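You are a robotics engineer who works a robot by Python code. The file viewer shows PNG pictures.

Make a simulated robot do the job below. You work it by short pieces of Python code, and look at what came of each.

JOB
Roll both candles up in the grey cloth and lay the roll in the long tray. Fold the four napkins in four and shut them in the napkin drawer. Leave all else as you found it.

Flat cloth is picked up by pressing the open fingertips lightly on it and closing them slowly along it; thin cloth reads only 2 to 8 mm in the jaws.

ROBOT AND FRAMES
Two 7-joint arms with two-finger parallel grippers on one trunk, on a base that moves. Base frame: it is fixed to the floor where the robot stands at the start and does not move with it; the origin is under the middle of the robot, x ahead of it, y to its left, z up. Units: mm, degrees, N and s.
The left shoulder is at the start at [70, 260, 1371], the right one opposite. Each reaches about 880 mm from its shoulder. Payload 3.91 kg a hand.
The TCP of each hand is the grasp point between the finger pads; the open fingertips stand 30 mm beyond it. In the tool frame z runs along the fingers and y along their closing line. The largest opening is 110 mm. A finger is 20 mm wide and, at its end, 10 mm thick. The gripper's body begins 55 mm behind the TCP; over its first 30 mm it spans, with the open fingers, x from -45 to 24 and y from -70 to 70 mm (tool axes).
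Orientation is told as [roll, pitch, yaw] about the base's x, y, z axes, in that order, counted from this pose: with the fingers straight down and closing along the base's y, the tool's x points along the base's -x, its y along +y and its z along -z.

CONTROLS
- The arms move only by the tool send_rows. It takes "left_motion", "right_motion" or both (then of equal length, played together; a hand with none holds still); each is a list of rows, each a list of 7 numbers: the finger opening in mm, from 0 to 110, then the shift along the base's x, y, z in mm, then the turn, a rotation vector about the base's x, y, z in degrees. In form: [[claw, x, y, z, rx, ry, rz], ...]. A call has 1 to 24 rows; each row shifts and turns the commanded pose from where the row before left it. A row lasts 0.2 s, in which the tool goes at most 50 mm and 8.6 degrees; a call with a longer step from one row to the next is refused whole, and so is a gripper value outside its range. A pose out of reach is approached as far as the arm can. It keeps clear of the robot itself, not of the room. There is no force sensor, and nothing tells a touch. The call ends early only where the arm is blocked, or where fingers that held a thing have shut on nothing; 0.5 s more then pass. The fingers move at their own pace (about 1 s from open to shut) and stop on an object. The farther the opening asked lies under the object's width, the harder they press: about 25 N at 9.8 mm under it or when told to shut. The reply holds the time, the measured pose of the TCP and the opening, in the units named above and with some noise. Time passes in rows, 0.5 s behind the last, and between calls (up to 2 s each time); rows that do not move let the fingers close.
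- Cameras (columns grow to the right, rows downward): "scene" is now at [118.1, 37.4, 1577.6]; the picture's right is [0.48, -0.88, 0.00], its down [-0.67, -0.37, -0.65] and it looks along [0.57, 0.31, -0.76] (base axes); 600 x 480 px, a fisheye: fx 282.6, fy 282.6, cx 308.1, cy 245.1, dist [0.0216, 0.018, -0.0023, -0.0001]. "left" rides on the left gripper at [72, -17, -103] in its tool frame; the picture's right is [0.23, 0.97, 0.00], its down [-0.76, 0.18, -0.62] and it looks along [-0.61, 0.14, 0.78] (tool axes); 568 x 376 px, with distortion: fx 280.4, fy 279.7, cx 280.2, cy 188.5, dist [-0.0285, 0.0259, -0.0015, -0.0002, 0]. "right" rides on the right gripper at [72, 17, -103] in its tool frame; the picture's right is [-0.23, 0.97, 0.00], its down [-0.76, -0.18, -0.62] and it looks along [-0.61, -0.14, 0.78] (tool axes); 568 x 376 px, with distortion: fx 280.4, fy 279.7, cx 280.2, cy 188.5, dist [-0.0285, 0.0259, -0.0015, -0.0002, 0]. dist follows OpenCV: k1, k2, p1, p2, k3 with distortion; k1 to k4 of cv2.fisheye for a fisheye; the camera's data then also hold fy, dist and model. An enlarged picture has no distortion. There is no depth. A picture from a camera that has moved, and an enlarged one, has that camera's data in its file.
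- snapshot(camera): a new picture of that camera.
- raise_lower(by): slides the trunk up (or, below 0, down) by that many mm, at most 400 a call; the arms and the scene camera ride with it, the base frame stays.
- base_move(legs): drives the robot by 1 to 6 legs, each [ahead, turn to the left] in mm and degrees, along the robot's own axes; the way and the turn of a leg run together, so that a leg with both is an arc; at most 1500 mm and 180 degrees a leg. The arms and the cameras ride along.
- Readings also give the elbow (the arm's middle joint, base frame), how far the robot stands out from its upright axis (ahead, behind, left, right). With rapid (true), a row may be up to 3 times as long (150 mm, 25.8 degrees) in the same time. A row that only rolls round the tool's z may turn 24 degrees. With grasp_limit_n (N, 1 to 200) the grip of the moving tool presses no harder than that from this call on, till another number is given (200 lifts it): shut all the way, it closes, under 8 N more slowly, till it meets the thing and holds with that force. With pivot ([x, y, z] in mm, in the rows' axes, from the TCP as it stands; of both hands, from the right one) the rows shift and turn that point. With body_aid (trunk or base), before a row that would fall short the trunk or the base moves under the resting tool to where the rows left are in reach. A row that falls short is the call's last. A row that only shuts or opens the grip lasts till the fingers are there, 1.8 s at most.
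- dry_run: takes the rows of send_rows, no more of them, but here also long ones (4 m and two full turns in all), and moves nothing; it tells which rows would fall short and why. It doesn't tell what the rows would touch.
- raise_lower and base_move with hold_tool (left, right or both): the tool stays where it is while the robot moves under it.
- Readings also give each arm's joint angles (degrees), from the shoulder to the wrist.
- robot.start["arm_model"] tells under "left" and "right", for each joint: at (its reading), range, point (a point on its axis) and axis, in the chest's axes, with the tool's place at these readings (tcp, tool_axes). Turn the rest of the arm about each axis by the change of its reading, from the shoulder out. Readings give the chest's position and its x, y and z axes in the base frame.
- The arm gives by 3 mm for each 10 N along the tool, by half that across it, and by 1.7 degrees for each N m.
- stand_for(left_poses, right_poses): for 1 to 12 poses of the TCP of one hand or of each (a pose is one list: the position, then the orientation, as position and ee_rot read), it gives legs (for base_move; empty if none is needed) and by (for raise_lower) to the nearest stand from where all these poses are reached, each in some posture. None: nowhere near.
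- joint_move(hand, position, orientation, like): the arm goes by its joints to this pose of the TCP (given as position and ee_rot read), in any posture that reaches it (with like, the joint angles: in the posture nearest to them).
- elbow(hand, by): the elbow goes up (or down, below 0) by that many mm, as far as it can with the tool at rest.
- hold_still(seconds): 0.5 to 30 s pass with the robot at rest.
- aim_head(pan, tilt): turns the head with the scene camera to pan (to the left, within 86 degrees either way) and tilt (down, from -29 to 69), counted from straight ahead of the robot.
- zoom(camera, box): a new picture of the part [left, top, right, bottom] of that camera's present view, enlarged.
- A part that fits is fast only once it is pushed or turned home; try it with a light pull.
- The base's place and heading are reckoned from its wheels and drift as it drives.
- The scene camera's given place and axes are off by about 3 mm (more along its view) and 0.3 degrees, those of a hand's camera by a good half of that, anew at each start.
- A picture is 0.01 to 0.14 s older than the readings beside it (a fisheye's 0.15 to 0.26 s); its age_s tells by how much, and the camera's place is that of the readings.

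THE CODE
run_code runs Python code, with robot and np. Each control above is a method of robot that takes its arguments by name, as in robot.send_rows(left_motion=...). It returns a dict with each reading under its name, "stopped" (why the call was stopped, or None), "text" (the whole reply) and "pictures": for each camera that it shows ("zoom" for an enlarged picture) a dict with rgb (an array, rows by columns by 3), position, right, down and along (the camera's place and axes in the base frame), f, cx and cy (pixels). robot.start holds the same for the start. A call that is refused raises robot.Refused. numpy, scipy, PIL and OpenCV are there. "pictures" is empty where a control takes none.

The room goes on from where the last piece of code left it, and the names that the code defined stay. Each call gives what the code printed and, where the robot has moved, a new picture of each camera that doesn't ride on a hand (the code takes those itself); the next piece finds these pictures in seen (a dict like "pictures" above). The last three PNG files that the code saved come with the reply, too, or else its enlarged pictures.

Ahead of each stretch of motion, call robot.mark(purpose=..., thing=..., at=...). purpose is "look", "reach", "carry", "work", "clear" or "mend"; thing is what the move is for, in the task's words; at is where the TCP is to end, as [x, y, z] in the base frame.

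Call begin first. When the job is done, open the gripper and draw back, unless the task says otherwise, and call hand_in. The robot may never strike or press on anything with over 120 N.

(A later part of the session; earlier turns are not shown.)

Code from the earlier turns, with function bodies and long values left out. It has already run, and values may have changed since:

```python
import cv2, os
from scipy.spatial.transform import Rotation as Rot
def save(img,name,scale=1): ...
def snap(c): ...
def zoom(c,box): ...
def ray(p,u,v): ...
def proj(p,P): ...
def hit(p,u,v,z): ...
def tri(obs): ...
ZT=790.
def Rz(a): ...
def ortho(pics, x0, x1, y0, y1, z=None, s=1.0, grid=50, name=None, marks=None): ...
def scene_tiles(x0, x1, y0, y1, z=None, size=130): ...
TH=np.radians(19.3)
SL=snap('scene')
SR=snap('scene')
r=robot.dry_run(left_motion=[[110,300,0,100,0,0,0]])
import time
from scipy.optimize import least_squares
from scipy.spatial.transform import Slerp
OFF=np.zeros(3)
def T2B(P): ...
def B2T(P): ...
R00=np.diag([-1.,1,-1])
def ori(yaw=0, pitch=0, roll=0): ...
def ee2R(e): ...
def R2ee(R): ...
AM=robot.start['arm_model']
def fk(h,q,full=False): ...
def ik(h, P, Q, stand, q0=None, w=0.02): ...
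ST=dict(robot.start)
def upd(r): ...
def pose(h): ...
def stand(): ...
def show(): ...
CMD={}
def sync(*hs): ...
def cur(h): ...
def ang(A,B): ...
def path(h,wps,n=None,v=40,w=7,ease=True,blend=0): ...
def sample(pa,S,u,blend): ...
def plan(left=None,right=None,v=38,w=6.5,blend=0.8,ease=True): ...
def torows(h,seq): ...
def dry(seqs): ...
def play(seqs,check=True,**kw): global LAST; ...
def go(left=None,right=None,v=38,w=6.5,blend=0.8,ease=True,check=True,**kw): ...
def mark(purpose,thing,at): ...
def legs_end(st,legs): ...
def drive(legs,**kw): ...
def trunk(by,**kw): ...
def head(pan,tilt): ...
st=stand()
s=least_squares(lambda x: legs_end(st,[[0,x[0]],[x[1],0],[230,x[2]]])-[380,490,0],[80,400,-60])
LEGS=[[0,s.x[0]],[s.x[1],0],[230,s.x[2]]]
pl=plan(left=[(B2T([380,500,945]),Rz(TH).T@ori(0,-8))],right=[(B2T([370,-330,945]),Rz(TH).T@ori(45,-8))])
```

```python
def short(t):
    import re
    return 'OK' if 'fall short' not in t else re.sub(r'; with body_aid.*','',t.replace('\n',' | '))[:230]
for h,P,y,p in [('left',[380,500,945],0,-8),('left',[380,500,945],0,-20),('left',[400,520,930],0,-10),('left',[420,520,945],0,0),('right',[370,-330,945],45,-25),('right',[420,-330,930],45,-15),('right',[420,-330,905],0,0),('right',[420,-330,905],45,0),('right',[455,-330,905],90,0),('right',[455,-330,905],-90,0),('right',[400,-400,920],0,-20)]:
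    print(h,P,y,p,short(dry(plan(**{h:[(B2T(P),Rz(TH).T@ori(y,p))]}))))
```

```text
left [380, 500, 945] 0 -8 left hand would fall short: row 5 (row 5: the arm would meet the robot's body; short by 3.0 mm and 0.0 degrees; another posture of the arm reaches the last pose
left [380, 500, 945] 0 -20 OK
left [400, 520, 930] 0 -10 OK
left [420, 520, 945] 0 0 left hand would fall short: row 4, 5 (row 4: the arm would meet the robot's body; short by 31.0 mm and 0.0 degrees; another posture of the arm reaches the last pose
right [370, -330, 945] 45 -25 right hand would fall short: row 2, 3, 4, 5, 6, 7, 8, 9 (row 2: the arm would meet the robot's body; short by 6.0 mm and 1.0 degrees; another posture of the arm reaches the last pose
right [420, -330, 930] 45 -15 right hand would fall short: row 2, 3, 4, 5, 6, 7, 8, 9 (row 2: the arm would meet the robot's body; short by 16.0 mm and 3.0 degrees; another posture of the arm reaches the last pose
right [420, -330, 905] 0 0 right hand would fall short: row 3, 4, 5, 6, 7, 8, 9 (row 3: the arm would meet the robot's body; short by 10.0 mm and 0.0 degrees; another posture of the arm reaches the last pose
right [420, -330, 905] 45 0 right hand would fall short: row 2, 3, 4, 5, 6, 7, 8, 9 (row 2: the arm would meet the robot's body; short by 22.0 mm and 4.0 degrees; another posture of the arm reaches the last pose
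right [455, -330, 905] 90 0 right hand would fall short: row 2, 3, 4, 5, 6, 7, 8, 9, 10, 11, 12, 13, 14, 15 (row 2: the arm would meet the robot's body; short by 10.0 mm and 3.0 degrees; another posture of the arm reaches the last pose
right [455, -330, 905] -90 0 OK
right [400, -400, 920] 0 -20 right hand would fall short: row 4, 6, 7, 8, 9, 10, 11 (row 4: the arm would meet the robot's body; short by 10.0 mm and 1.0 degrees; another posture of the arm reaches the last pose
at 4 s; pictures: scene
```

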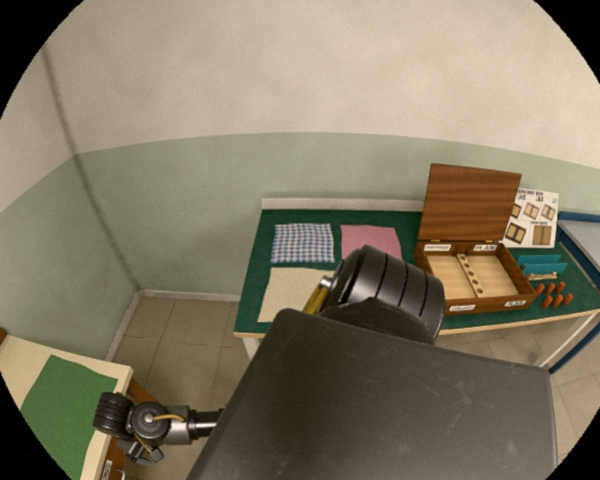

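```python
RB=Rz(TH).T
for wps in [[(B2T([465,-110,905]),RB@ori(0,-20)),(B2T([440,-340,915]),RB@ori(80,-20))],
            [(B2T([465,-100,900]),RB@ori(0,-18)),(B2T([430,-340,900]),RB@ori(90,-15))],
            [(B2T([430,-340,900]),RB@ori(30,-35))]]:
    print(short(dry(plan(right=wps))))
```

```text
OK
OK
right hand would fall short: row 8 (row 8: the arm would meet the robot's body; short by 23.0 mm and 4.0 degrees; another posture of the arm reaches the last pose
at 4 s; pictures: scene
```

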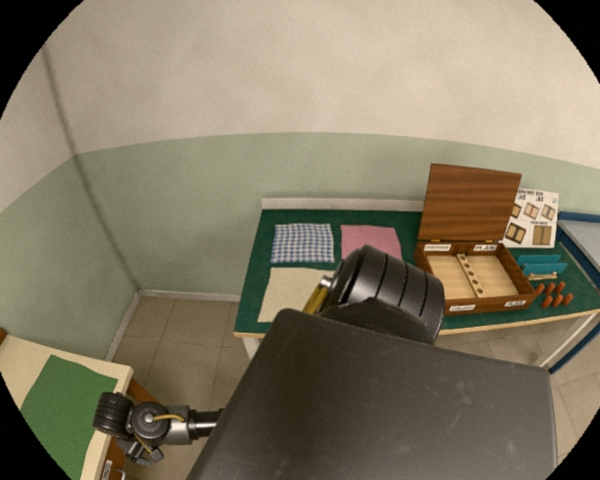

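```python
robot.mark(purpose='reach',thing='candles',at=[400,520,930])
go(left=[(B2T([400,520,930]),RB@ori(0,-10),60)],right=[(B2T([465,-110,905]),RB@ori(0,-20)),(B2T([440,-340,915]),RB@ori(80,-20),60)])
head(10,58)
mark('reach','candles',[780,1010,930])
drive(LEGS); show()
```

```text
left [796.5 995.8 929.9] z-axis [ 0.17 -0.   -0.99] y-axis [0.02 1.   0.  ] w 59.1 q [14, 2, 50, 105, -7, -110, -43] elb [ 576.  773. 1010.]
right [824.1 133.8 915.1] z-axis [ 0.34 -0.   -0.94] y-axis [-0.92  0.19 -0.33] w 59.1 q [1, -8, 21, 116, 1, -96, -104] elb [491. 258. 995.]
stand [ 389.4  480.9   -1.  1370.9] out [490.0, 280.0, 580.0, 440.0] t 20.1 stopped None 16:27
at 20 s; pictures: scene
```

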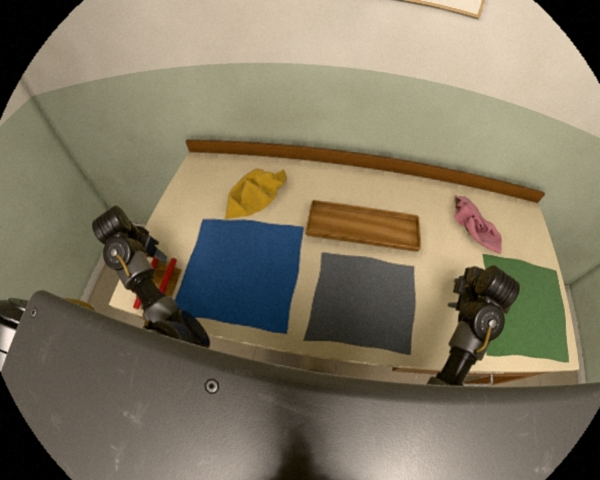

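```python
T1=scene_tiles(600,1400,-450,1250)
_=ortho(T1,560,1440,-480,1300,s=0.8,name='map1.png')
L1=snap('left'); save(L1['rgb'],'l1.png',1.6)
R1=snap('right'); save(R1['rgb'],'r1.png',1.6)
```

```text
at 20 s; pictures: map1.png, l1.png, r1.png
```

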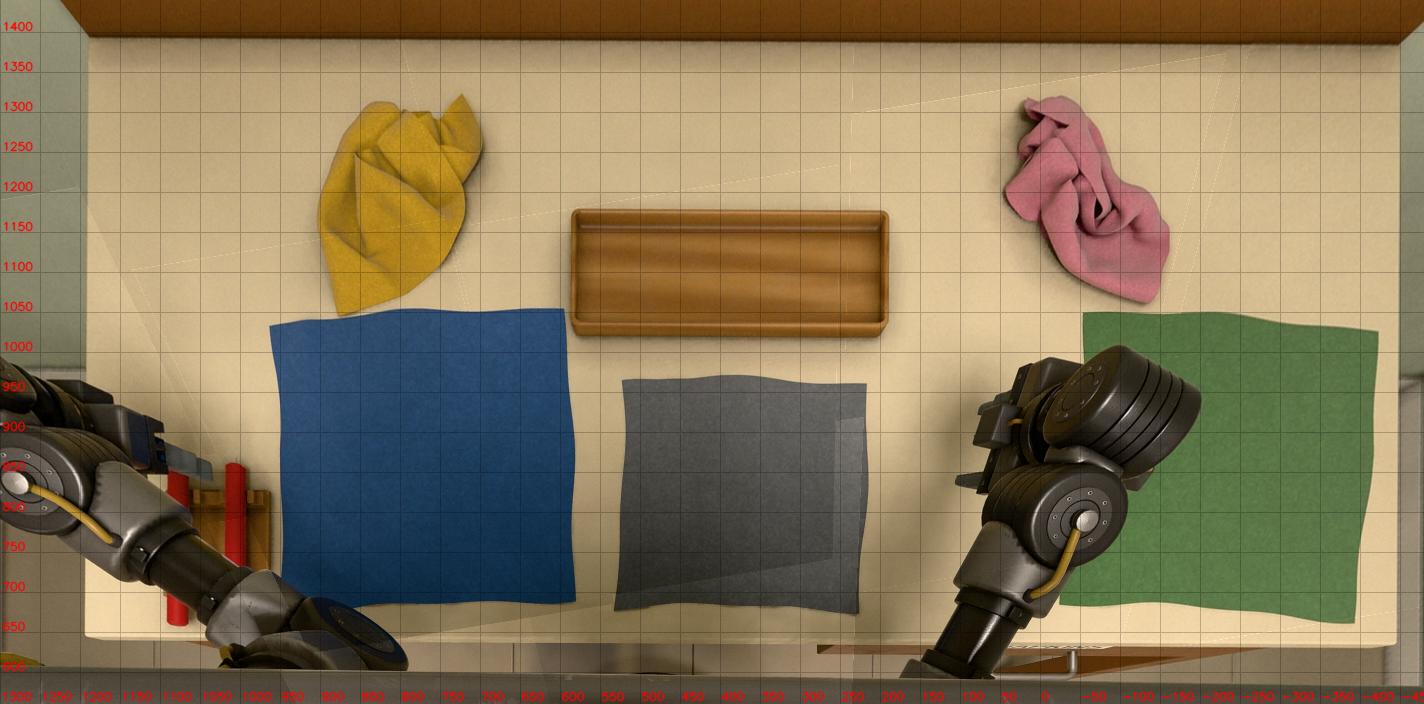

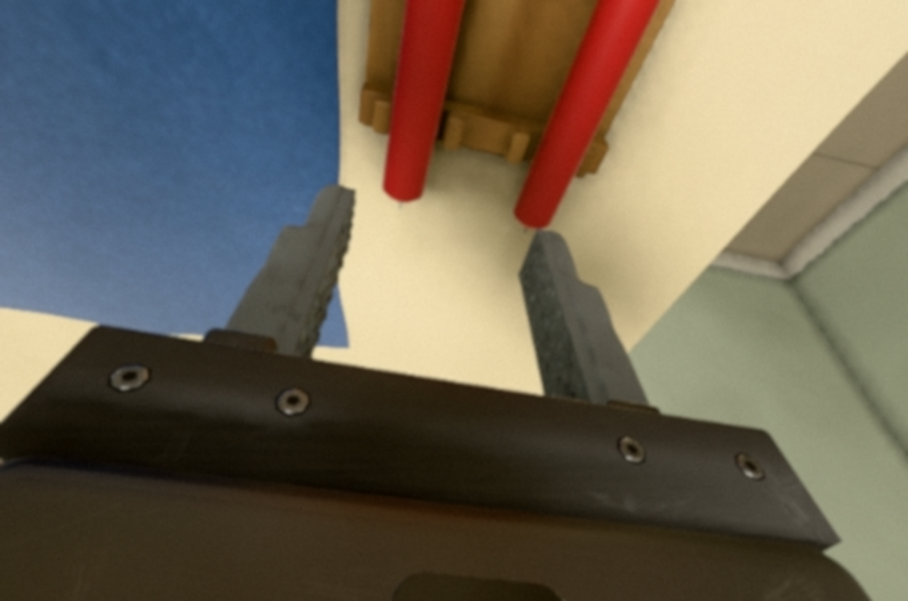

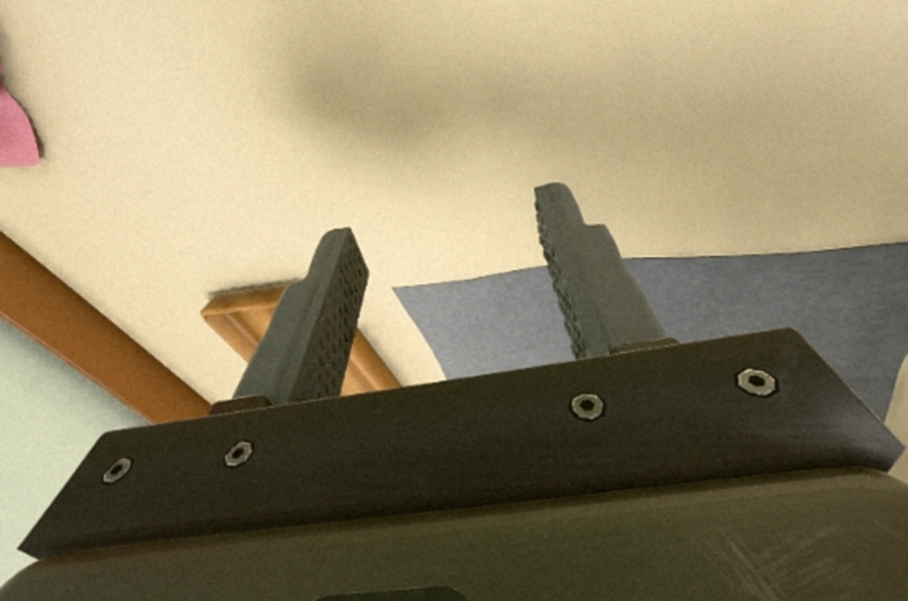

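```python
TH=np.radians(18.98)
Za=zoom('left',[190,40,400,180]); Zb=zoom('scene',[125,245,195,315])
pz=proj(T1[0],T2B([[960,222,790]]))[0]
save(np.vstack([np.pad(Za['rgb'],((0,0),(0,32),(0,0))),Zb['rgb']]),'a.png',1.3)
Zc=zoom('right',[215,160,305,220]); Zd=zoom('left',[170,185,260,245])
save(np.vstack([Zc['rgb'],Zd['rgb']]),'b.png')
```

```text
at 20 s; pictures: a.png, b.png
```

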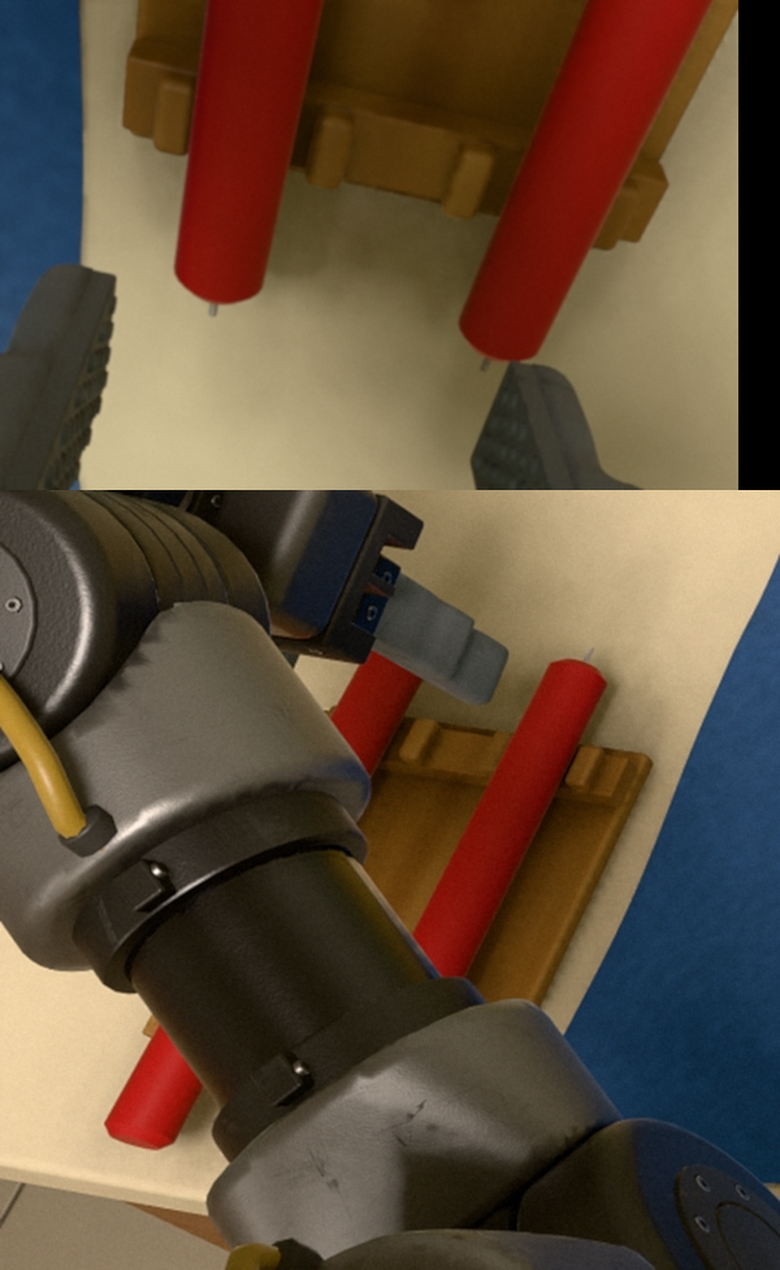

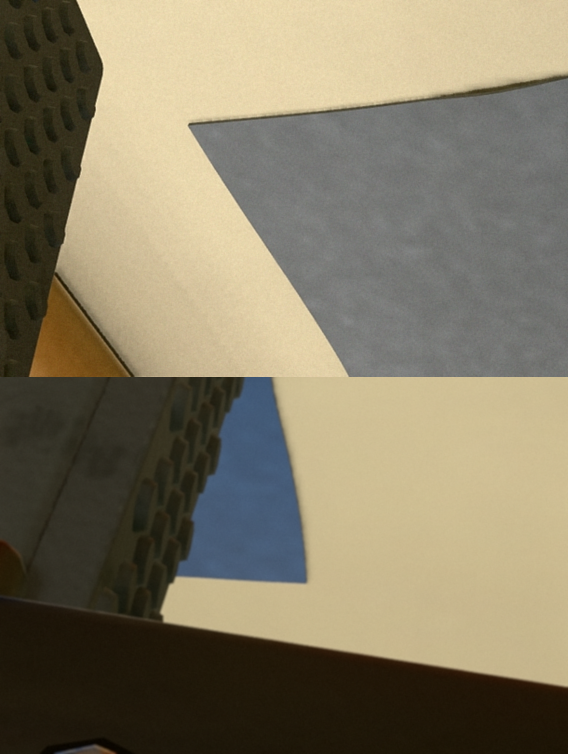

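```python
Ze=zoom('scene',[385,245,445,305]); Zf=zoom('scene',[175,190,235,250])
save(np.hstack([Ze['rgb'],Zf['rgb']]),'a.png')
X,e=tri([(Za,212/1.3,316/1.3),(Zb,592/1.3,(649-490)/1.3)]); print('wick1',B2T(X),e)
zc=X[2]
def H(p,u,v,z): return B2T(hit(p,u,v,z))
print('c1 edges',H(Za,np.array([175,263,208,324])/1.3,np.array([265,280,0,0])/1.3,zc))
print('c2 edges',H(Za,np.array([460,540,587,712])/1.3,np.array([322,346,0,0])/1.3,zc))
print('wick2',H(Za,484/1.3,370/1.3,zc))
print('c2 near end',H(Zb,141/1.3,(1135-490)/1.3,zc),'c1 far end',H(Zb,578/1.3,(672-490)/1.3,zc))
```

```text
wick1 [843.27 982.23 831.37] [0.8736092350529315, 0.8736092350533528]
c1 edges [[832.33 972.49 831.37]
 [831.56 992.55 831.37]
 [774.61 972.47 831.37]
 [769.85 993.07 831.37]]
c2 edges [[ 832.09 1039.66  831.37]
 [ 834.25 1060.41  831.37]
 [ 759.21 1039.18  831.37]
 [ 754.22 1060.8   831.37]]
wick2 [ 844.43 1049.95  831.37]
c2 near end [ 646.79 1048.85  831.37] c1 far end [832.45 982.52 831.37]
at 20 s; pictures: a.png
```

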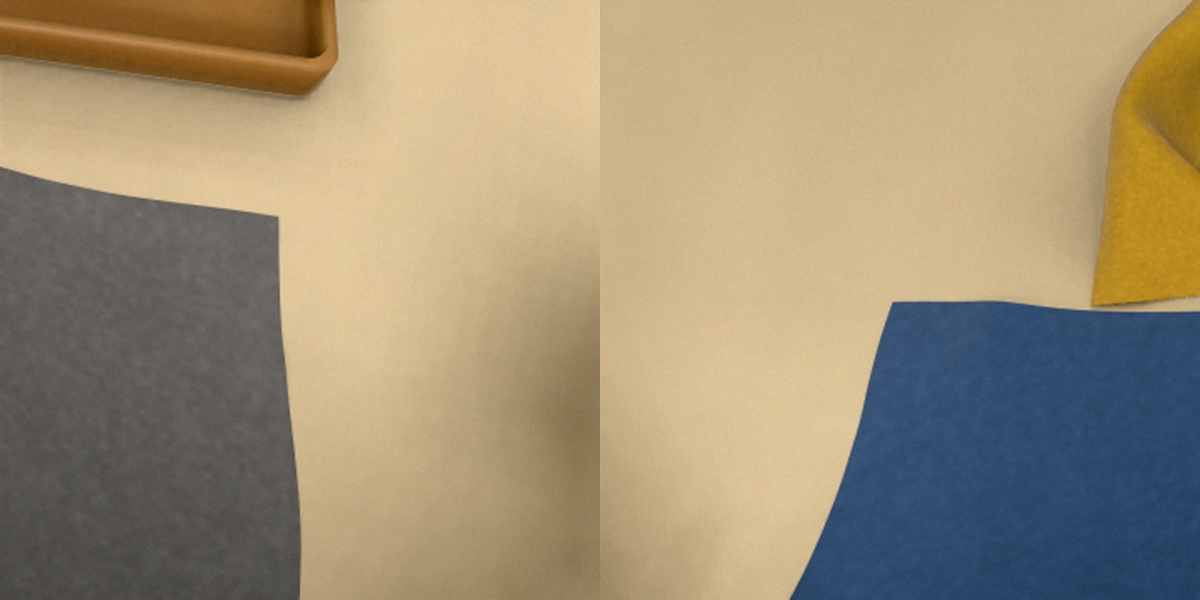

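```python
X,e=tri([(Zc,189,125),(Ze,278,216)]); print(B2T(X),e)
X,e=tri([(Zd,307,582-377),(Zf,892-600,302)]); print(B2T(X),e)
_=ortho(T1,620,1220,150,650,z=790,s=1.7,name='a.png')
```

```text
[951.   226.55 803.32] [0.5094405620321657, 0.5094405620323145]
[1017.56  960.56  803.48] [0.20384211900399943, 0.20384211900384983]
at 20 s; pictures: a.png
```

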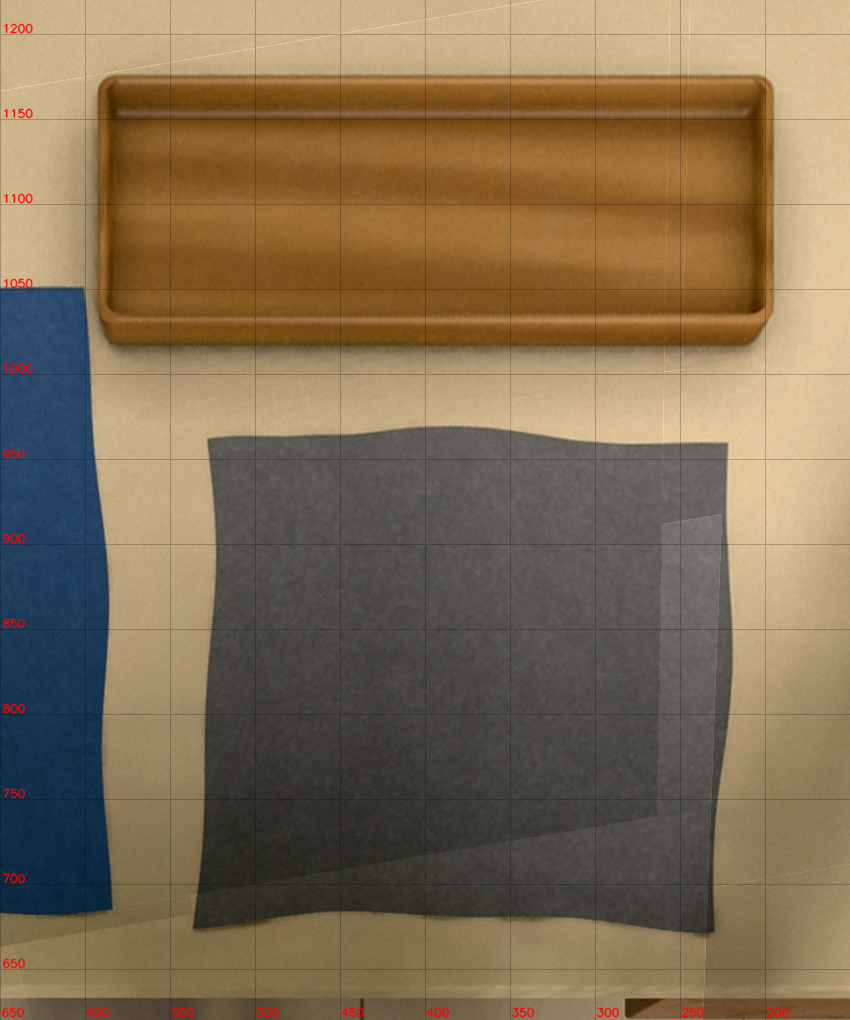

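```python
ZT=803.
def outline(raw,x1,y1,s,col):
    hsv=cv2.cvtColor(raw,cv2.COLOR_RGB2HSV).astype(int); h,sa,v=hsv[...,0],hsv[...,1],hsv[...,2]
    m={'blue':(h>95)&(h<125)&(sa>70),'green':(h>35)&(h<75)&(sa>70),'grey':(sa<75)&(v<150)&(v>25),'yellow':(h>14)&(h<30)&(sa>175),'pink':((h>160)|(h<6))&(sa>60)}[col]
    m=cv2.morphologyEx(m.astype(np.uint8),cv2.MORPH_OPEN,np.ones((3,3),np.uint8))
    cs,_=cv2.findContours(m,cv2.RETR_EXTERNAL,cv2.CHAIN_APPROX_NONE); c=max(cs,key=cv2.contourArea)[:,0,:].astype(float)
    return np.c_[x1-(c[:,1]+.5)/s,y1-(c[:,0]+.5)/s]
def corners(c):
    return {'NL':c[np.argmax(-c[:,0]+c[:,1])],'NR':c[np.argmax(-c[:,0]-c[:,1])],'FL':c[np.argmax(c[:,0]+c[:,1])],'FR':c[np.argmax(c[:,0]-c[:,1])]}
raw=ortho(T1,640,1000,190,560,s=2); print(corners(outline(raw,1000,560,2,'grey')))
raw=ortho(T1,640,1100,560,1000,s=2); print(corners(outline(raw,1100,1000,2,'blue')))
_=ortho(T1,600,1400,150,1200,s=1.2,name='a.png')
```

```text
{'NL': array([673.25, 533.75]), 'NR': array([670.25, 236.25]), 'FL': array([954.25, 526.25]), 'FR': array([950.75, 226.75])}
{'NL': array([682.25, 919.25]), 'NR': array([682.75, 582.75]), 'FL': array([1017.25,  959.75]), 'FR': array([1040.75,  599.75])}
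at 20 s; pictures: a.png
```

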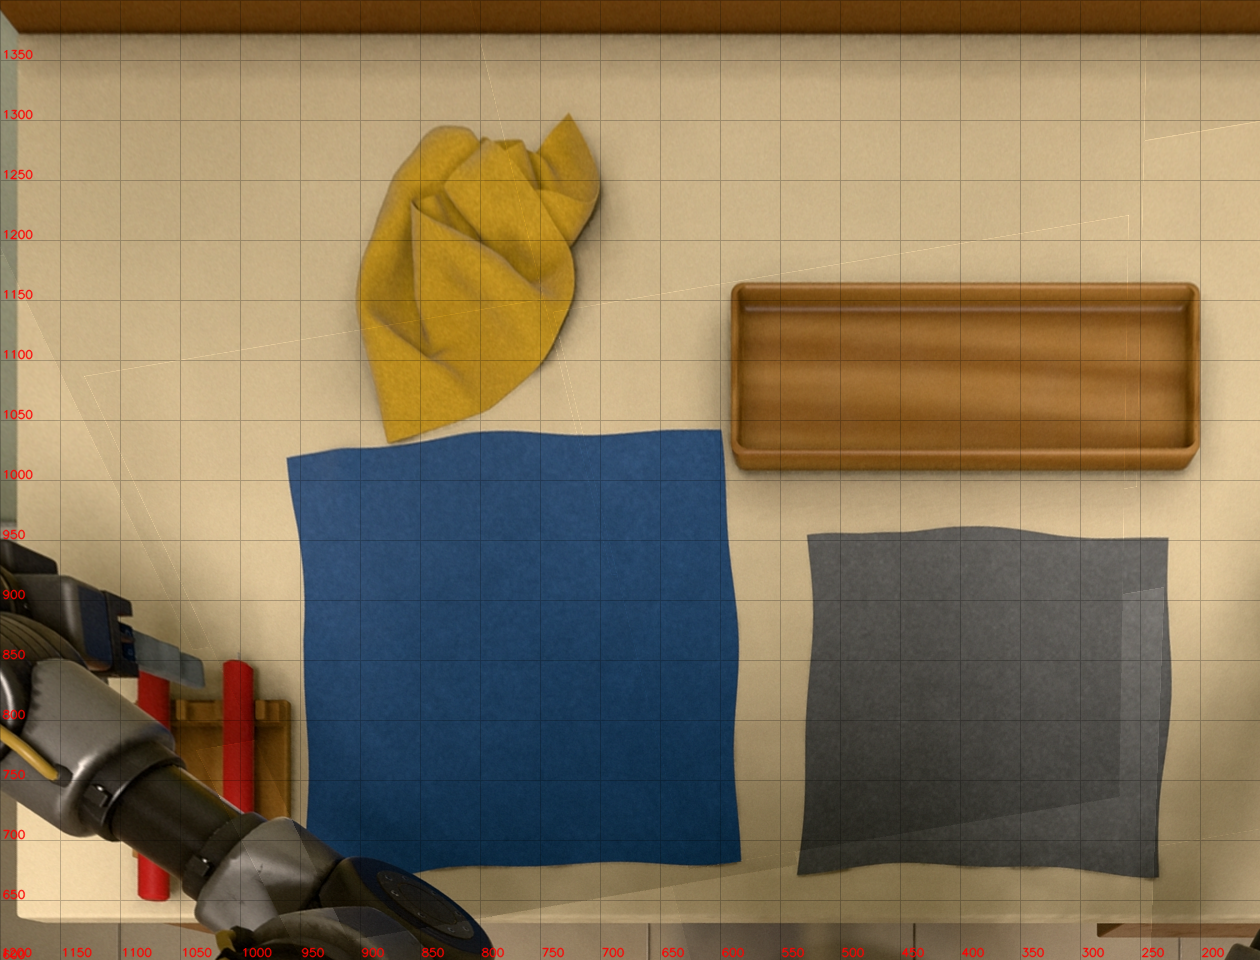

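```python
def grip(left=None,right=None,**kw):
    seqs={h:[(cur(h)[0],cur(h)[1],g)] for h,g in(('left',left),('right',right)) if g is not None}
    return play(seqs,check=False,**kw)
C1=[739.5,982.5,854.5]
print(short(dry(plan(left=[([739.5,982.5,890],ori(0),45),(C1,ori(0)),([739.5,982.5,885],),([770,800,890],ori(-30)),([792,380,870],ori(-90)),([792,380,837],ori(-90))]))))
mark('reach','first candle',C1)
go(left=[([739.5,982.5,890],ori(0),45),(C1,ori(0))],v=28)
show(); save(snap('left')['rgb'],'l.png',1.5)
```

```text
left hand would fall short: row 8, 9, 10, 11, 12, 13, 14, 15, 16, 17, 18, 19, 20 (row 8: the arm would meet the robot's body; short by 12.0 mm and 2.0 degrees; another posture of the arm reaches the last pose
left [738.7 982.8 854.1] z-axis [-0.   -0.01 -1.  ] y-axis [ 0.    1.   -0.01] w 46.1 q [2, 5, 36, 100, 11, -105, -47] elb [499. 793. 997.]
right [822.8 138.8 915.6] z-axis [ 0.34 -0.   -0.94] y-axis [-0.92  0.18 -0.34] w 59.1 q [1, -8, 21, 116, 1, -96, -104] elb [489. 261. 995.]
stand [ 385.8  483.5   -0.7 1370.9] out [490.0, 280.0, 560.0, 440.0] t 22.1 stopped None 16:29
at 22 s; pictures: scene, l.png
```

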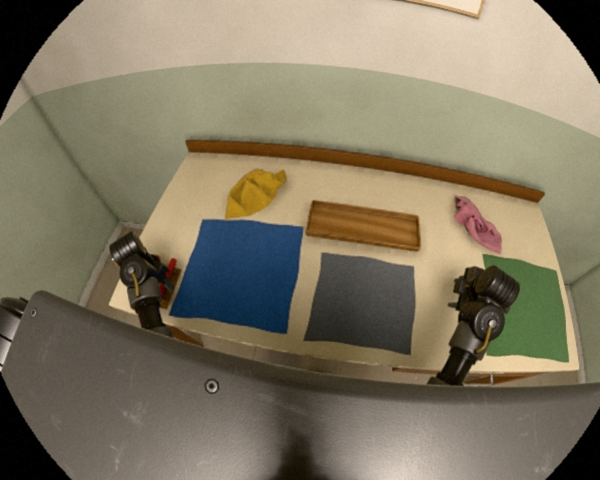

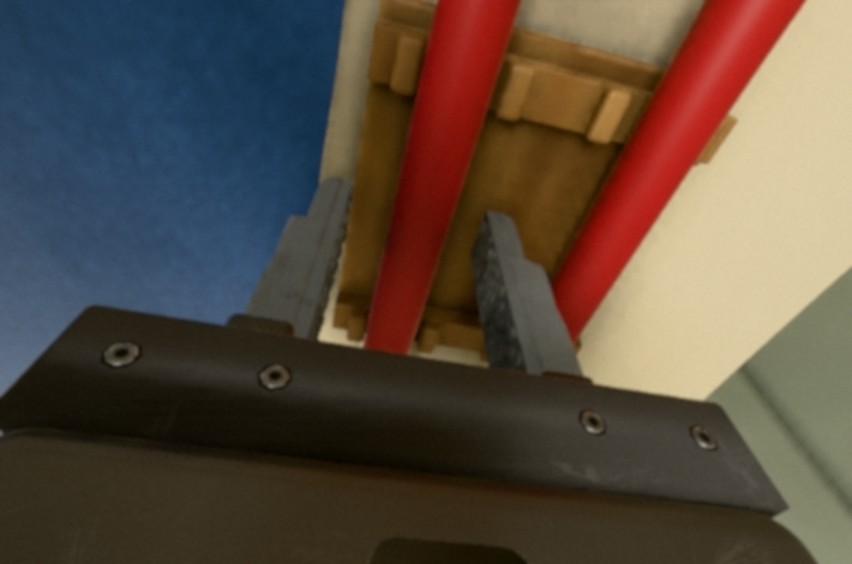

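```python
grip(left=0,grasp_limit_n=15); print(ST['left_gripper_width'])
for wps in [[([739.5,982.5,882],),([790,800,885],ori(-30,-15)),([792,420,865],ori(-90,-5)),([792,380,837],ori(-90))],
            [([739.5,982.5,882],),([770,800,885],ori(30)),([792,400,865],ori(90)),([792,380,837],ori(90))],
            [([739.5,982.5,882],),([810,860,875],ori(-10,-12)),([810,700,860],ori(-55,-12)),([792,400,858],ori(-90)),([792,380,837],ori(-90))]]:
    print(short(dry(plan(left=wps))))
```

```text
20.0
left hand would fall short: row 17, 18, 19 (row 17: the arm would meet the robot's body; short by 34.0 mm and 6.0 degrees; another posture of the arm reaches the last pose
left hand would fall short: row 2, 3, 4, 5, 6, 7, 8, 9, 10, 11, 12, 13, 14, 15, 16, 17, 18 (row 2: the arm would meet the robot's body; short by 18.0 mm and 3.0 degrees; the last pose is in reach with the trunk moved by -150.0 mm
left hand would fall short: row 20, 21, 22 (row 20: the arm would meet the robot's body; short by 36.0 mm and 4.0 degrees; another posture of the arm reaches the last pose
at 24 s; pictures: scene
```

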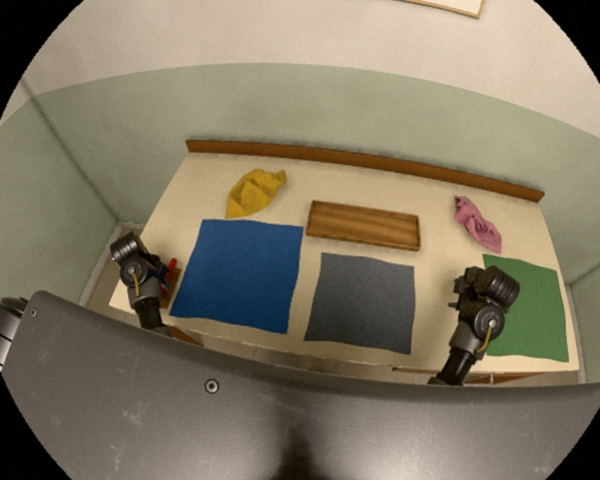

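```python
def probe(h,wps):
    pl=plan(**{h:wps}); t=dry(pl); import re
    if 'fall short' not in t: return 'OK'
    k=int(re.search(r'row (\d+)',t).group(1)); s=pl[h]
    if len(s)>24: s=[s[i] for i in np.unique(np.linspace(0,len(s)-1,24).round().astype(int))]
    return str(s[k-1][0].round())+' '+short(t)[-190:]
pre=[([739.5,982.5,882],),([790,800,880],ori(-35,-8))]
for P,y,p in [([792,380,837],-90,0),([792,380,837],-120,0),([792,380,837],-90,-10),([792,380,837],-90,-20),([850,380,837],-90,0),([792,420,837],-90,0),([755,380,837],-90,-15),([792,380,837],-60,-10)]:
    print(P,y,p,probe('left',pre+[([P[0],P[1]+60,860],ori(y,p)),(P,ori(y,p))]))
q=ST['left_joint angles']
for P in [[790,800,880],[792,600,870],[792,480,860],[792,380,837]]:
    q,e=ik('left',P,ori(-90),stand(),q); print(q.round(),e)
```

```text
[792, 380, 837] -90 0 [792. 432. 855.] left hand would fall short: row 17, 18, 19 (row 17: the arm would meet the robot's body; short by 36.0 mm and 4.0 degrees; another posture of the arm reaches the last pose
[792, 380, 837] -120 0 [792. 459. 861.] left hand would fall short: row 20, 21, 22, 23 (row 20: the arm would meet the robot's body; short by 9.0 mm and 2.0 degrees; another posture of the arm reaches the last pose
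[792, 380, 837] -90 -10 [792. 397. 844.] left hand would fall short: row 18, 19 (row 18: the arm would meet the robot's body; short by 32.0 mm and 0.0 degrees; another posture of the arm reaches the last pose
[792, 380, 837] -90 -20 OK
[850, 380, 837] -90 0 [845. 468. 861.] left hand would fall short: row 16, 17, 18, 19 (row 16: the arm would meet the robot's body; short by 37.0 mm and 6.0 degrees; the last pose is in reach with the trunk moved by -50.0 mm
[792, 420, 837] -90 0 [792. 437. 844.] left hand would fall short: row 17, 18 (row 17: the arm would meet the robot's body; short by 37.0 mm and 0.0 degrees; another posture of the arm reaches the last pose
[755, 380, 837] -90 -15 [755. 380. 837.] left hand would fall short: row 19 (row 19: the arm would meet the robot's body; short by 6.0 mm and 0.0 degrees; another posture of the arm reaches the last pose
[792, 380, 837] -60 -10 [792. 397. 844.] left hand would fall short: row 18, 19 (row 18: the arm would meet the robot's body; short by 28.0 mm and 0.0 degrees; another posture of the arm reaches the last pose
[   2.   -5.   19.  109.  -15. -110.  -94.] 0.006212744328284914
[   3.   -5.  -15.  103.  -15. -108.  -60.] 0.009028177461412244
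[  10.   -9.  -32.   90.  -11. -103.  -45.] 0.004504431766116696
[ 17. -17. -43.  70.  -7. -94. -37.] 0.004724576662052447
at 24 s; pictures: scene
```

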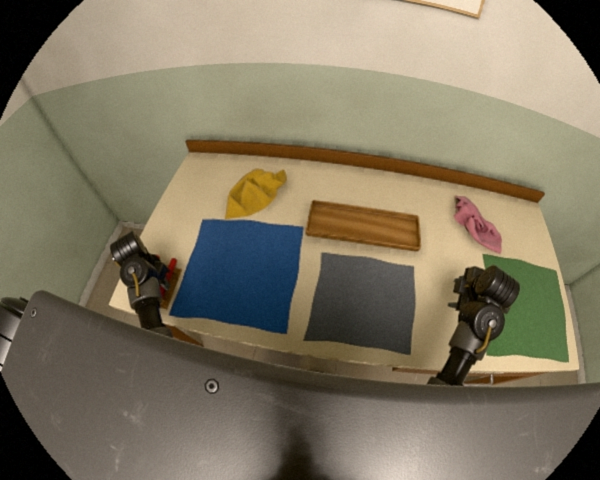

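```python
mark('carry','first candle',[792,380,837])
go(left=[([739.5,982.5,884],)],v=20)
drive([[0,-15]]); head(0,62); show()
print(probe('left',[([810,700,878],ori(-55)),([792,420,862],ori(-90)),([792,380,850],ori(-90)),([792,380,837],ori(-90))]))
print(probe('left',[([810,700,878],ori(-55)),([755,420,862],ori(-90)),([755,380,850],ori(-90)),([755,380,837],ori(-90))]))
T2=scene_tiles(640,1000,200,560)
raw=ortho(T2,600,1200,100,1100,s=1.2,name='a.png')
raw=ortho(T2,640,1000,190,560,s=2); print(corners(outline(raw,1000,560,2,'grey')))
```

```text
left [858.2 872.6 884.2] z-axis [-0.  0. -1.] y-axis [0.26 0.96 0.  ] w 19.9 q [2, 6, 35, 104, 11, -110, -45] elb [579. 761. 998.]
right [717.8  36.3 915.3] z-axis [ 0.33 -0.09 -0.94] y-axis [-0.84  0.42 -0.34] w 59.1 q [1, -8, 21, 116, 1, -96, -104] elb [428. 242. 995.]
stand [ 386.5  483.4  -16.  1370.9] out [490.0, 280.0, 560.0, 440.0] t 27.3 stopped None 16:30
OK
OK
{'NL': array([671.25, 534.75]), 'NR': array([667.75, 235.75]), 'FL': array([953.75, 526.25]), 'FR': array([950.75, 226.75])}
at 27 s; pictures: scene, a.png
```

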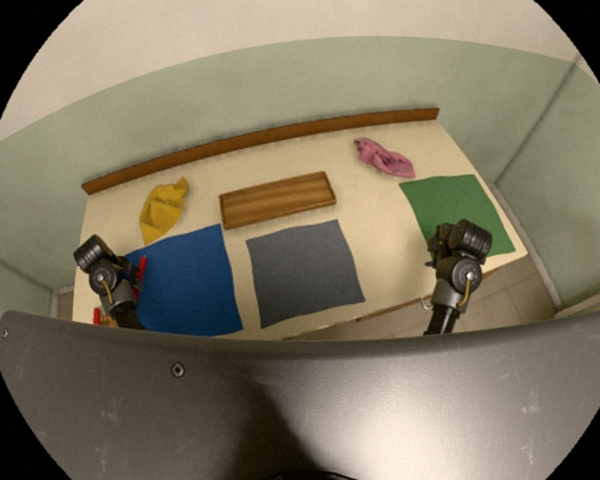

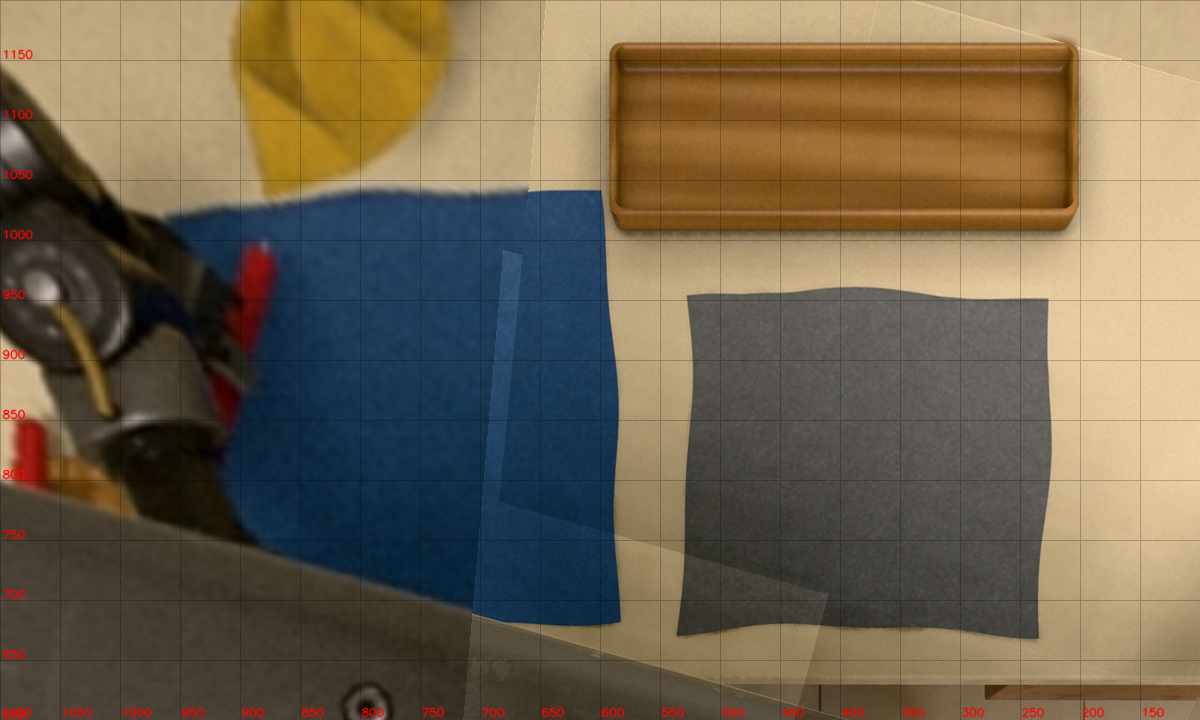

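```python
mark('carry','first candle',[788,383,836.5])
go(left=[([815,700,878],ori(-50)),([788,410,860],ori(-90)),([788,383,848],ori(-90))])
go(left=[([788,383,836.5],)],v=8)
show(); save(snap('left')['rgb'],'l.png',1.5)
```

```text
left [788.2 383.4 836.8] z-axis [-0.  0. -1.] y-axis [ 1.  0. -0.] w 19.9 q [10, -8, -33, 86, -5, -99, -35] elb [ 594.  625. 1009.]
right [717.8  36.1 915.3] z-axis [ 0.33 -0.09 -0.94] y-axis [-0.84  0.42 -0.34] w 59.1 q [1, -8, 21, 116, 1, -96, -104] elb [428. 242. 995.]
stand [ 386.5  483.2  -16.  1371.1] out [490.0, 280.0, 320.0, 440.0] t 31.9 stopped None 16:30
at 32 s; pictures: scene, l.png
```

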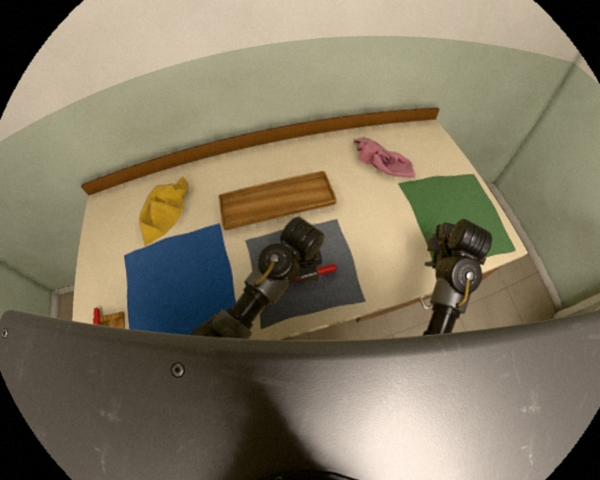

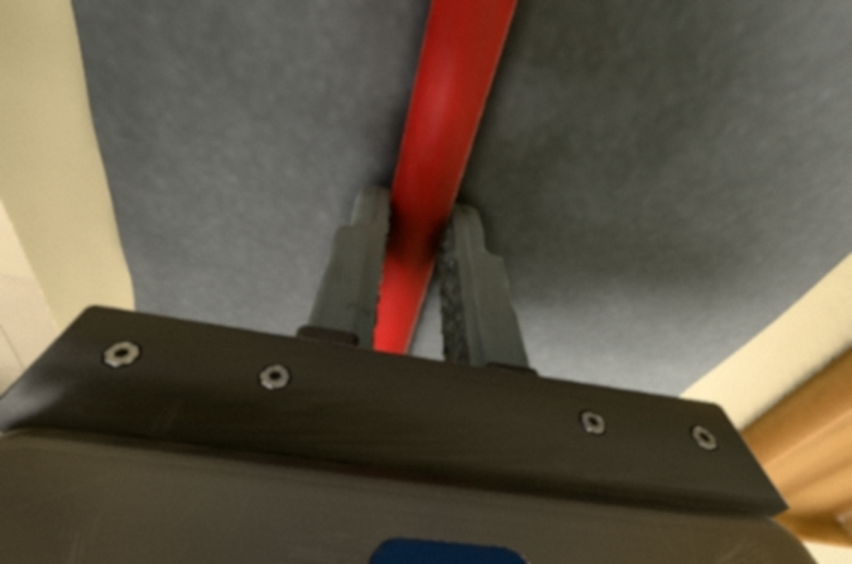

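```python
mark('clear','first candle',[788,383,865])
grip(left=30)
C2=[739.5,1050,854.5]
wps=[([788,383,868],None,36),([800,700,880],ori(-55),45),([739.5,1030,886],ori(0)),([739.5,1050,878],ori(0))]
print(probe('left',wps+[(C2,)]))
mark('reach','second candle',C2)
go(left=wps)
show(); L=snap('left'); save(L['rgb'],'l.png',1.5)
_=ortho(L,620,880,930,1130,z=831.4,s=3,grid=10,name='a.png')
```

```text
OK
left [ 739.7 1050.   877.9] z-axis [ 0.01 -0.01 -1.  ] y-axis [-0.    1.   -0.01] w 44.9 q [-5, 15, 55, 96, 43, -110, -80] elb [ 542.  837. 1012.]
right [718.   36.5 915.3] z-axis [ 0.33 -0.09 -0.94] y-axis [-0.84  0.42 -0.34] w 59.1 q [1, -8, 21, 116, 1, -96, -104] elb [428. 242. 995.]
stand [ 386.7  483.6  -16.  1370.5] out [490.0, 280.0, 700.0, 440.0] t 36.9 stopped None 16:30
at 37 s; pictures: scene, l.png, a.png
```

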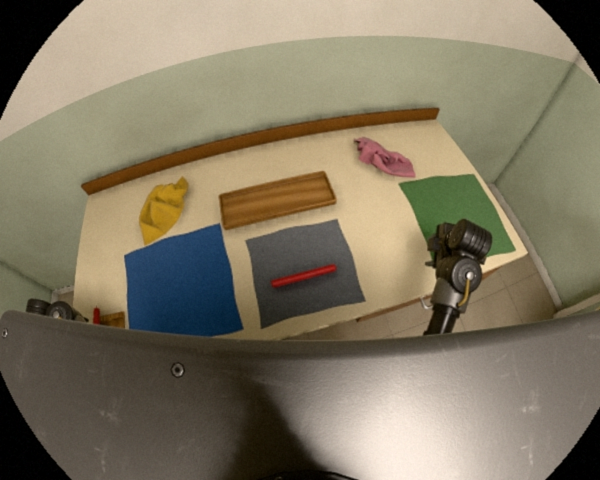

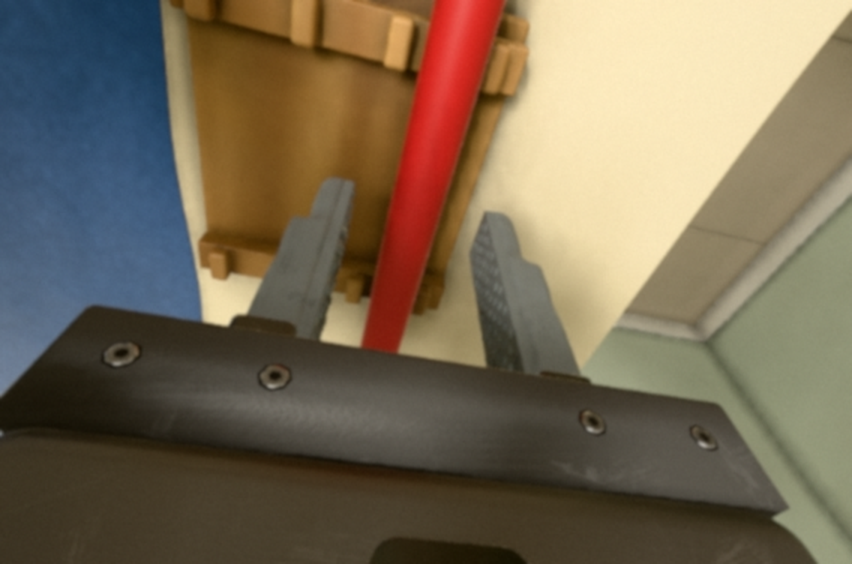

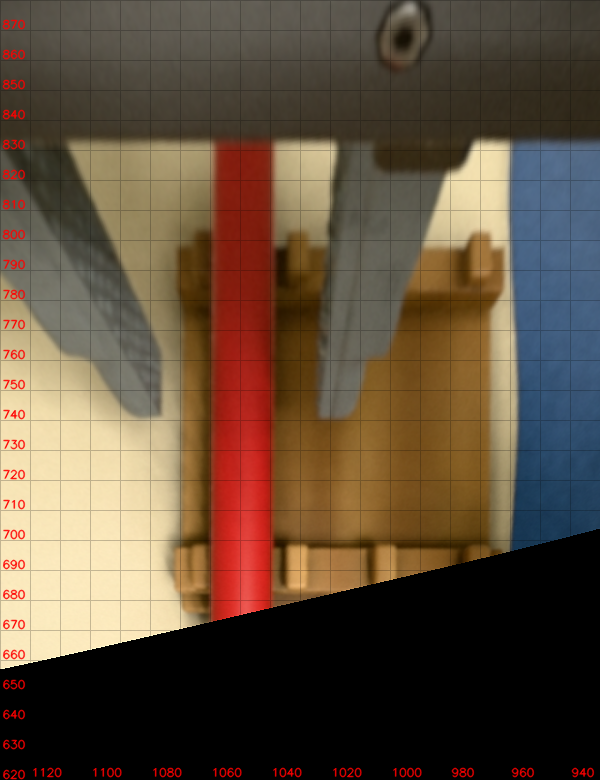

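```python
Z=zoom('scene',[235,215,375,335])
def redfit(pics,z,box=(640,1200,150,620)):
    raw=ortho(pics,*box,z=z,s=2); hsv=cv2.cvtColor(raw,cv2.COLOR_RGB2HSV).astype(int)
    m=(((hsv[...,0]<6)|(hsv[...,0]>172))&(hsv[...,1]>150)&(hsv[...,2]>60)).astype(np.uint8)
    n,lab=cv2.connectedComponents(m); out=[]
    for i in range(1,n):
        r,c=np.nonzero(lab==i)
        if len(r)<200: continue
        X=box[1]-r/2; Y=box[3]-c/2; k=np.polyfit(Y,X,1); out.append((X.mean().round(1),Y.min(),Y.max(),np.degrees(np.arctan(k[0])).round(1),len(r)))
    return out
rf=redfit([Z],813.5); print(rf)
go(left=[([739.5,1049.5,854.5],)],v=14); grip(left=0); print(ST['left_gripper_width'])
xc=rf[0][0]-35
mark('carry','second candle',[xc,383,836.5])
go(left=[([739.5,1049.5,886],),([790,700,882],ori(-50)),([xc,410,866],ori(-90)),([xc,383,854],ori(-90))])
show(); save(snap('left')['rgb'],'l.png',1.5)
```

```text
[(np.float64(788.0), np.float64(286.5), np.float64(478.5), np.float64(-0.3), 17359)]
20.0
DRY: left hand would fall short: row 13, 14, 15, 16, 17, 18, 19, 20 (row 13: the arm would meet the robot's body; short by 8.0 mm and 1.0 degrees; another posture of the arm reaches the last pose; with body_aid the robot looks for a place from which the rows are in reach)
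Traceback (most recent call last):
  File "code25", line 16, in <module>
    go(left=[([739.5,1049.5,886],),([790,700,882],ori(-50)),([xc,410,866],ori(-90)),([xc,383,854],ori(-90))])
    ~~^^^^^^^^^^^^^^^^^^^^^^^^^^^^^^^^^^^^^^^^^^^^^^^^^^^^^^^^^^^^^^^^^^^^^^^^^^^^^^^^^^^^^^^^^^^^^^^^^^^^^^^
  File "code10", line 66, in go
    return play(plan(left,right,v,w,blend,ease),check=check,**kw)
  File "code10", line 53, in play
    if 'fall short' in t and 'body_aid' not in kw: print('DRY:',t); raise RuntimeError('out of reach')
                                                                    ^^^^^^^^^^^^^^^^^^^^^^^^^^^^^^^^^^
RuntimeError: out of reach
at 39 s; pictures: scene, 120_zoom.png
```

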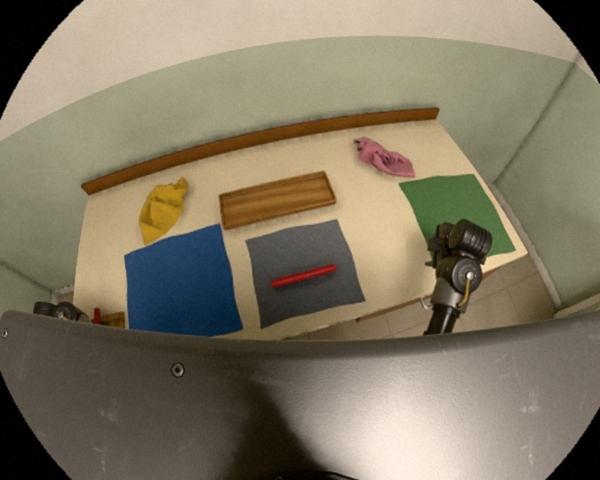

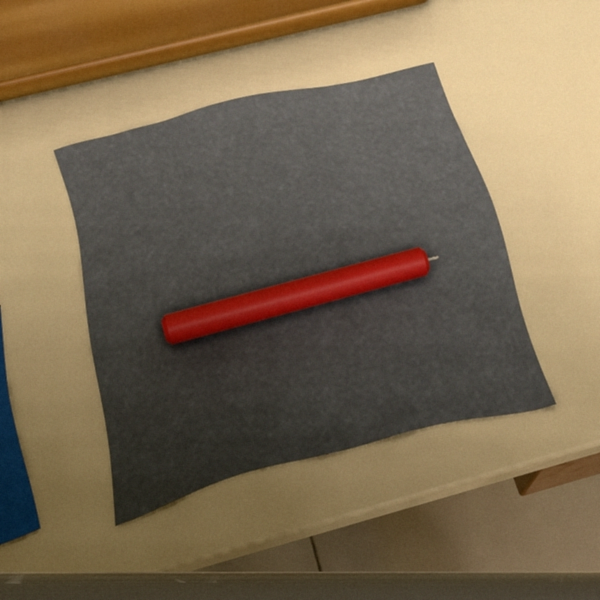

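```python
wps=[([739.5,1049.5,884],),([800,850,880],ori(-40)),([810,650,866],ori(-80)),([xc+6,430,860],ori(-90)),([xc,383,856],ori(-90))]
t=probe('left',wps+[([xc,383,836.5],)]); print(t)
if t=='OK':
    go(left=wps); go(left=[([xc,383,836.5],)],v=9)
    show(); save(snap('left')['rgb'],'l.png',1.5)
```

```text
OK
left [753.2 382.6 836.9] z-axis [-0.  0. -1.] y-axis [ 1. -0. -0.] w 20.0 q [8, -5, -42, 91, 9, -100, -41] elb [ 582.  641. 1003.]
right [717.8  36.1 915.2] z-axis [ 0.33 -0.09 -0.94] y-axis [-0.84  0.42 -0.34] w 59.1 q [1, -8, 21, 116, 1, -96, -104] elb [428. 242. 995.]
stand [ 386.5  483.2  -16.  1370.5] out [490.0, 280.0, 320.0, 440.0] t 45.3 stopped None 16:31
at 45 s; pictures: scene, l.png
```

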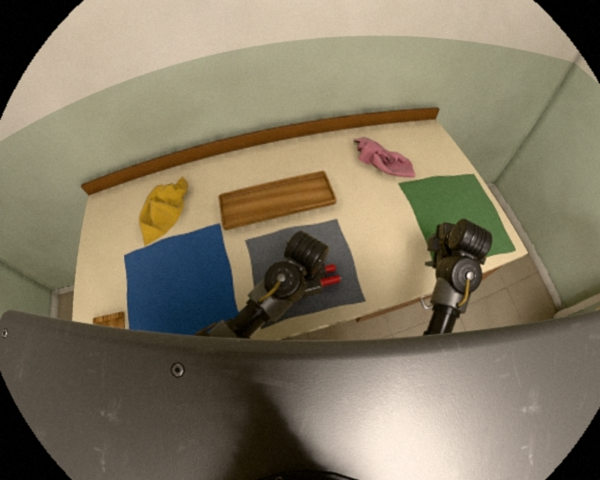

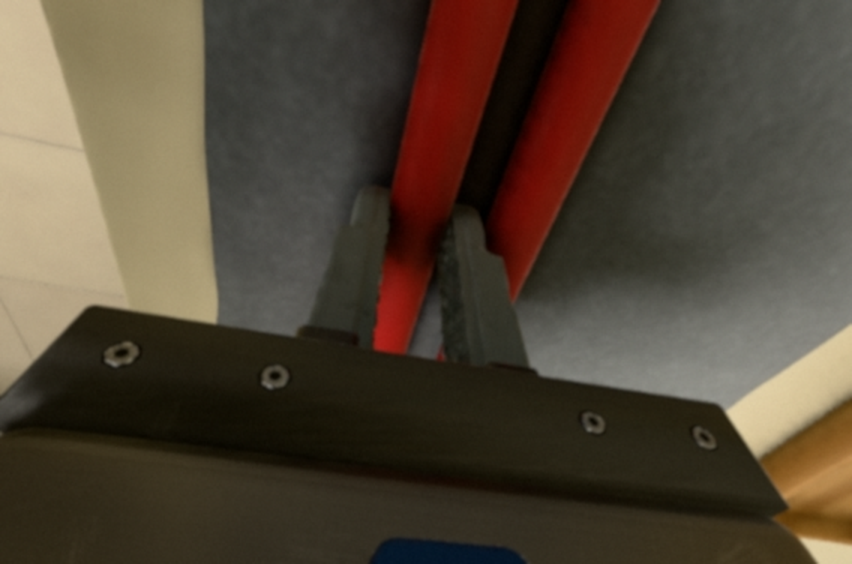

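```python
mark('clear','second candle',[xc,383,864])
grip(left=26)
mark('reach','near corners of the grey cloth',[698,514,830])
wl=[([xc,383,864],None,26),([702,505,862],ori(-90),36),([698,514,842],)]
wr=[([712,130,890],ori(85,-12),50),([697,245,862],ori(90),36),([695,256,842],)]
print(probe('left',wl),probe('right',wr))
go(left=wl,right=wr,v=32); show()
L=snap('left'); R=snap('right')
save(np.vstack([L['rgb'],R['rgb']]),'l.png',1.4)
a=ortho(L,630,830,420,620,s=3,grid=10,name='a.png'); a=ortho(R,630,830,150,350,s=3,grid=10,name='b.png')
```

```text
OK OK
left [697.6 513.4 841.3] z-axis [ 0.  0. -1.] y-axis [ 1. -0.  0.] w 37.0 q [-7, 9, -40, 114, 12, -103, -45] elb [515. 762. 995.]
right [695.4 256.1 842. ] z-axis [-0. -0. -1.] y-axis [-1. -0.  0.] w 35.2 q [-4, -1, -18, 107, -12, -104, -76] elb [389. 231. 992.]
stand [ 386.6  483.1  -16.  1371.2] out [420.0, 280.0, 380.0, 320.0] t 48.8 stopped None 16:32
at 49 s; pictures: scene, l.png, a.png, b.png
```

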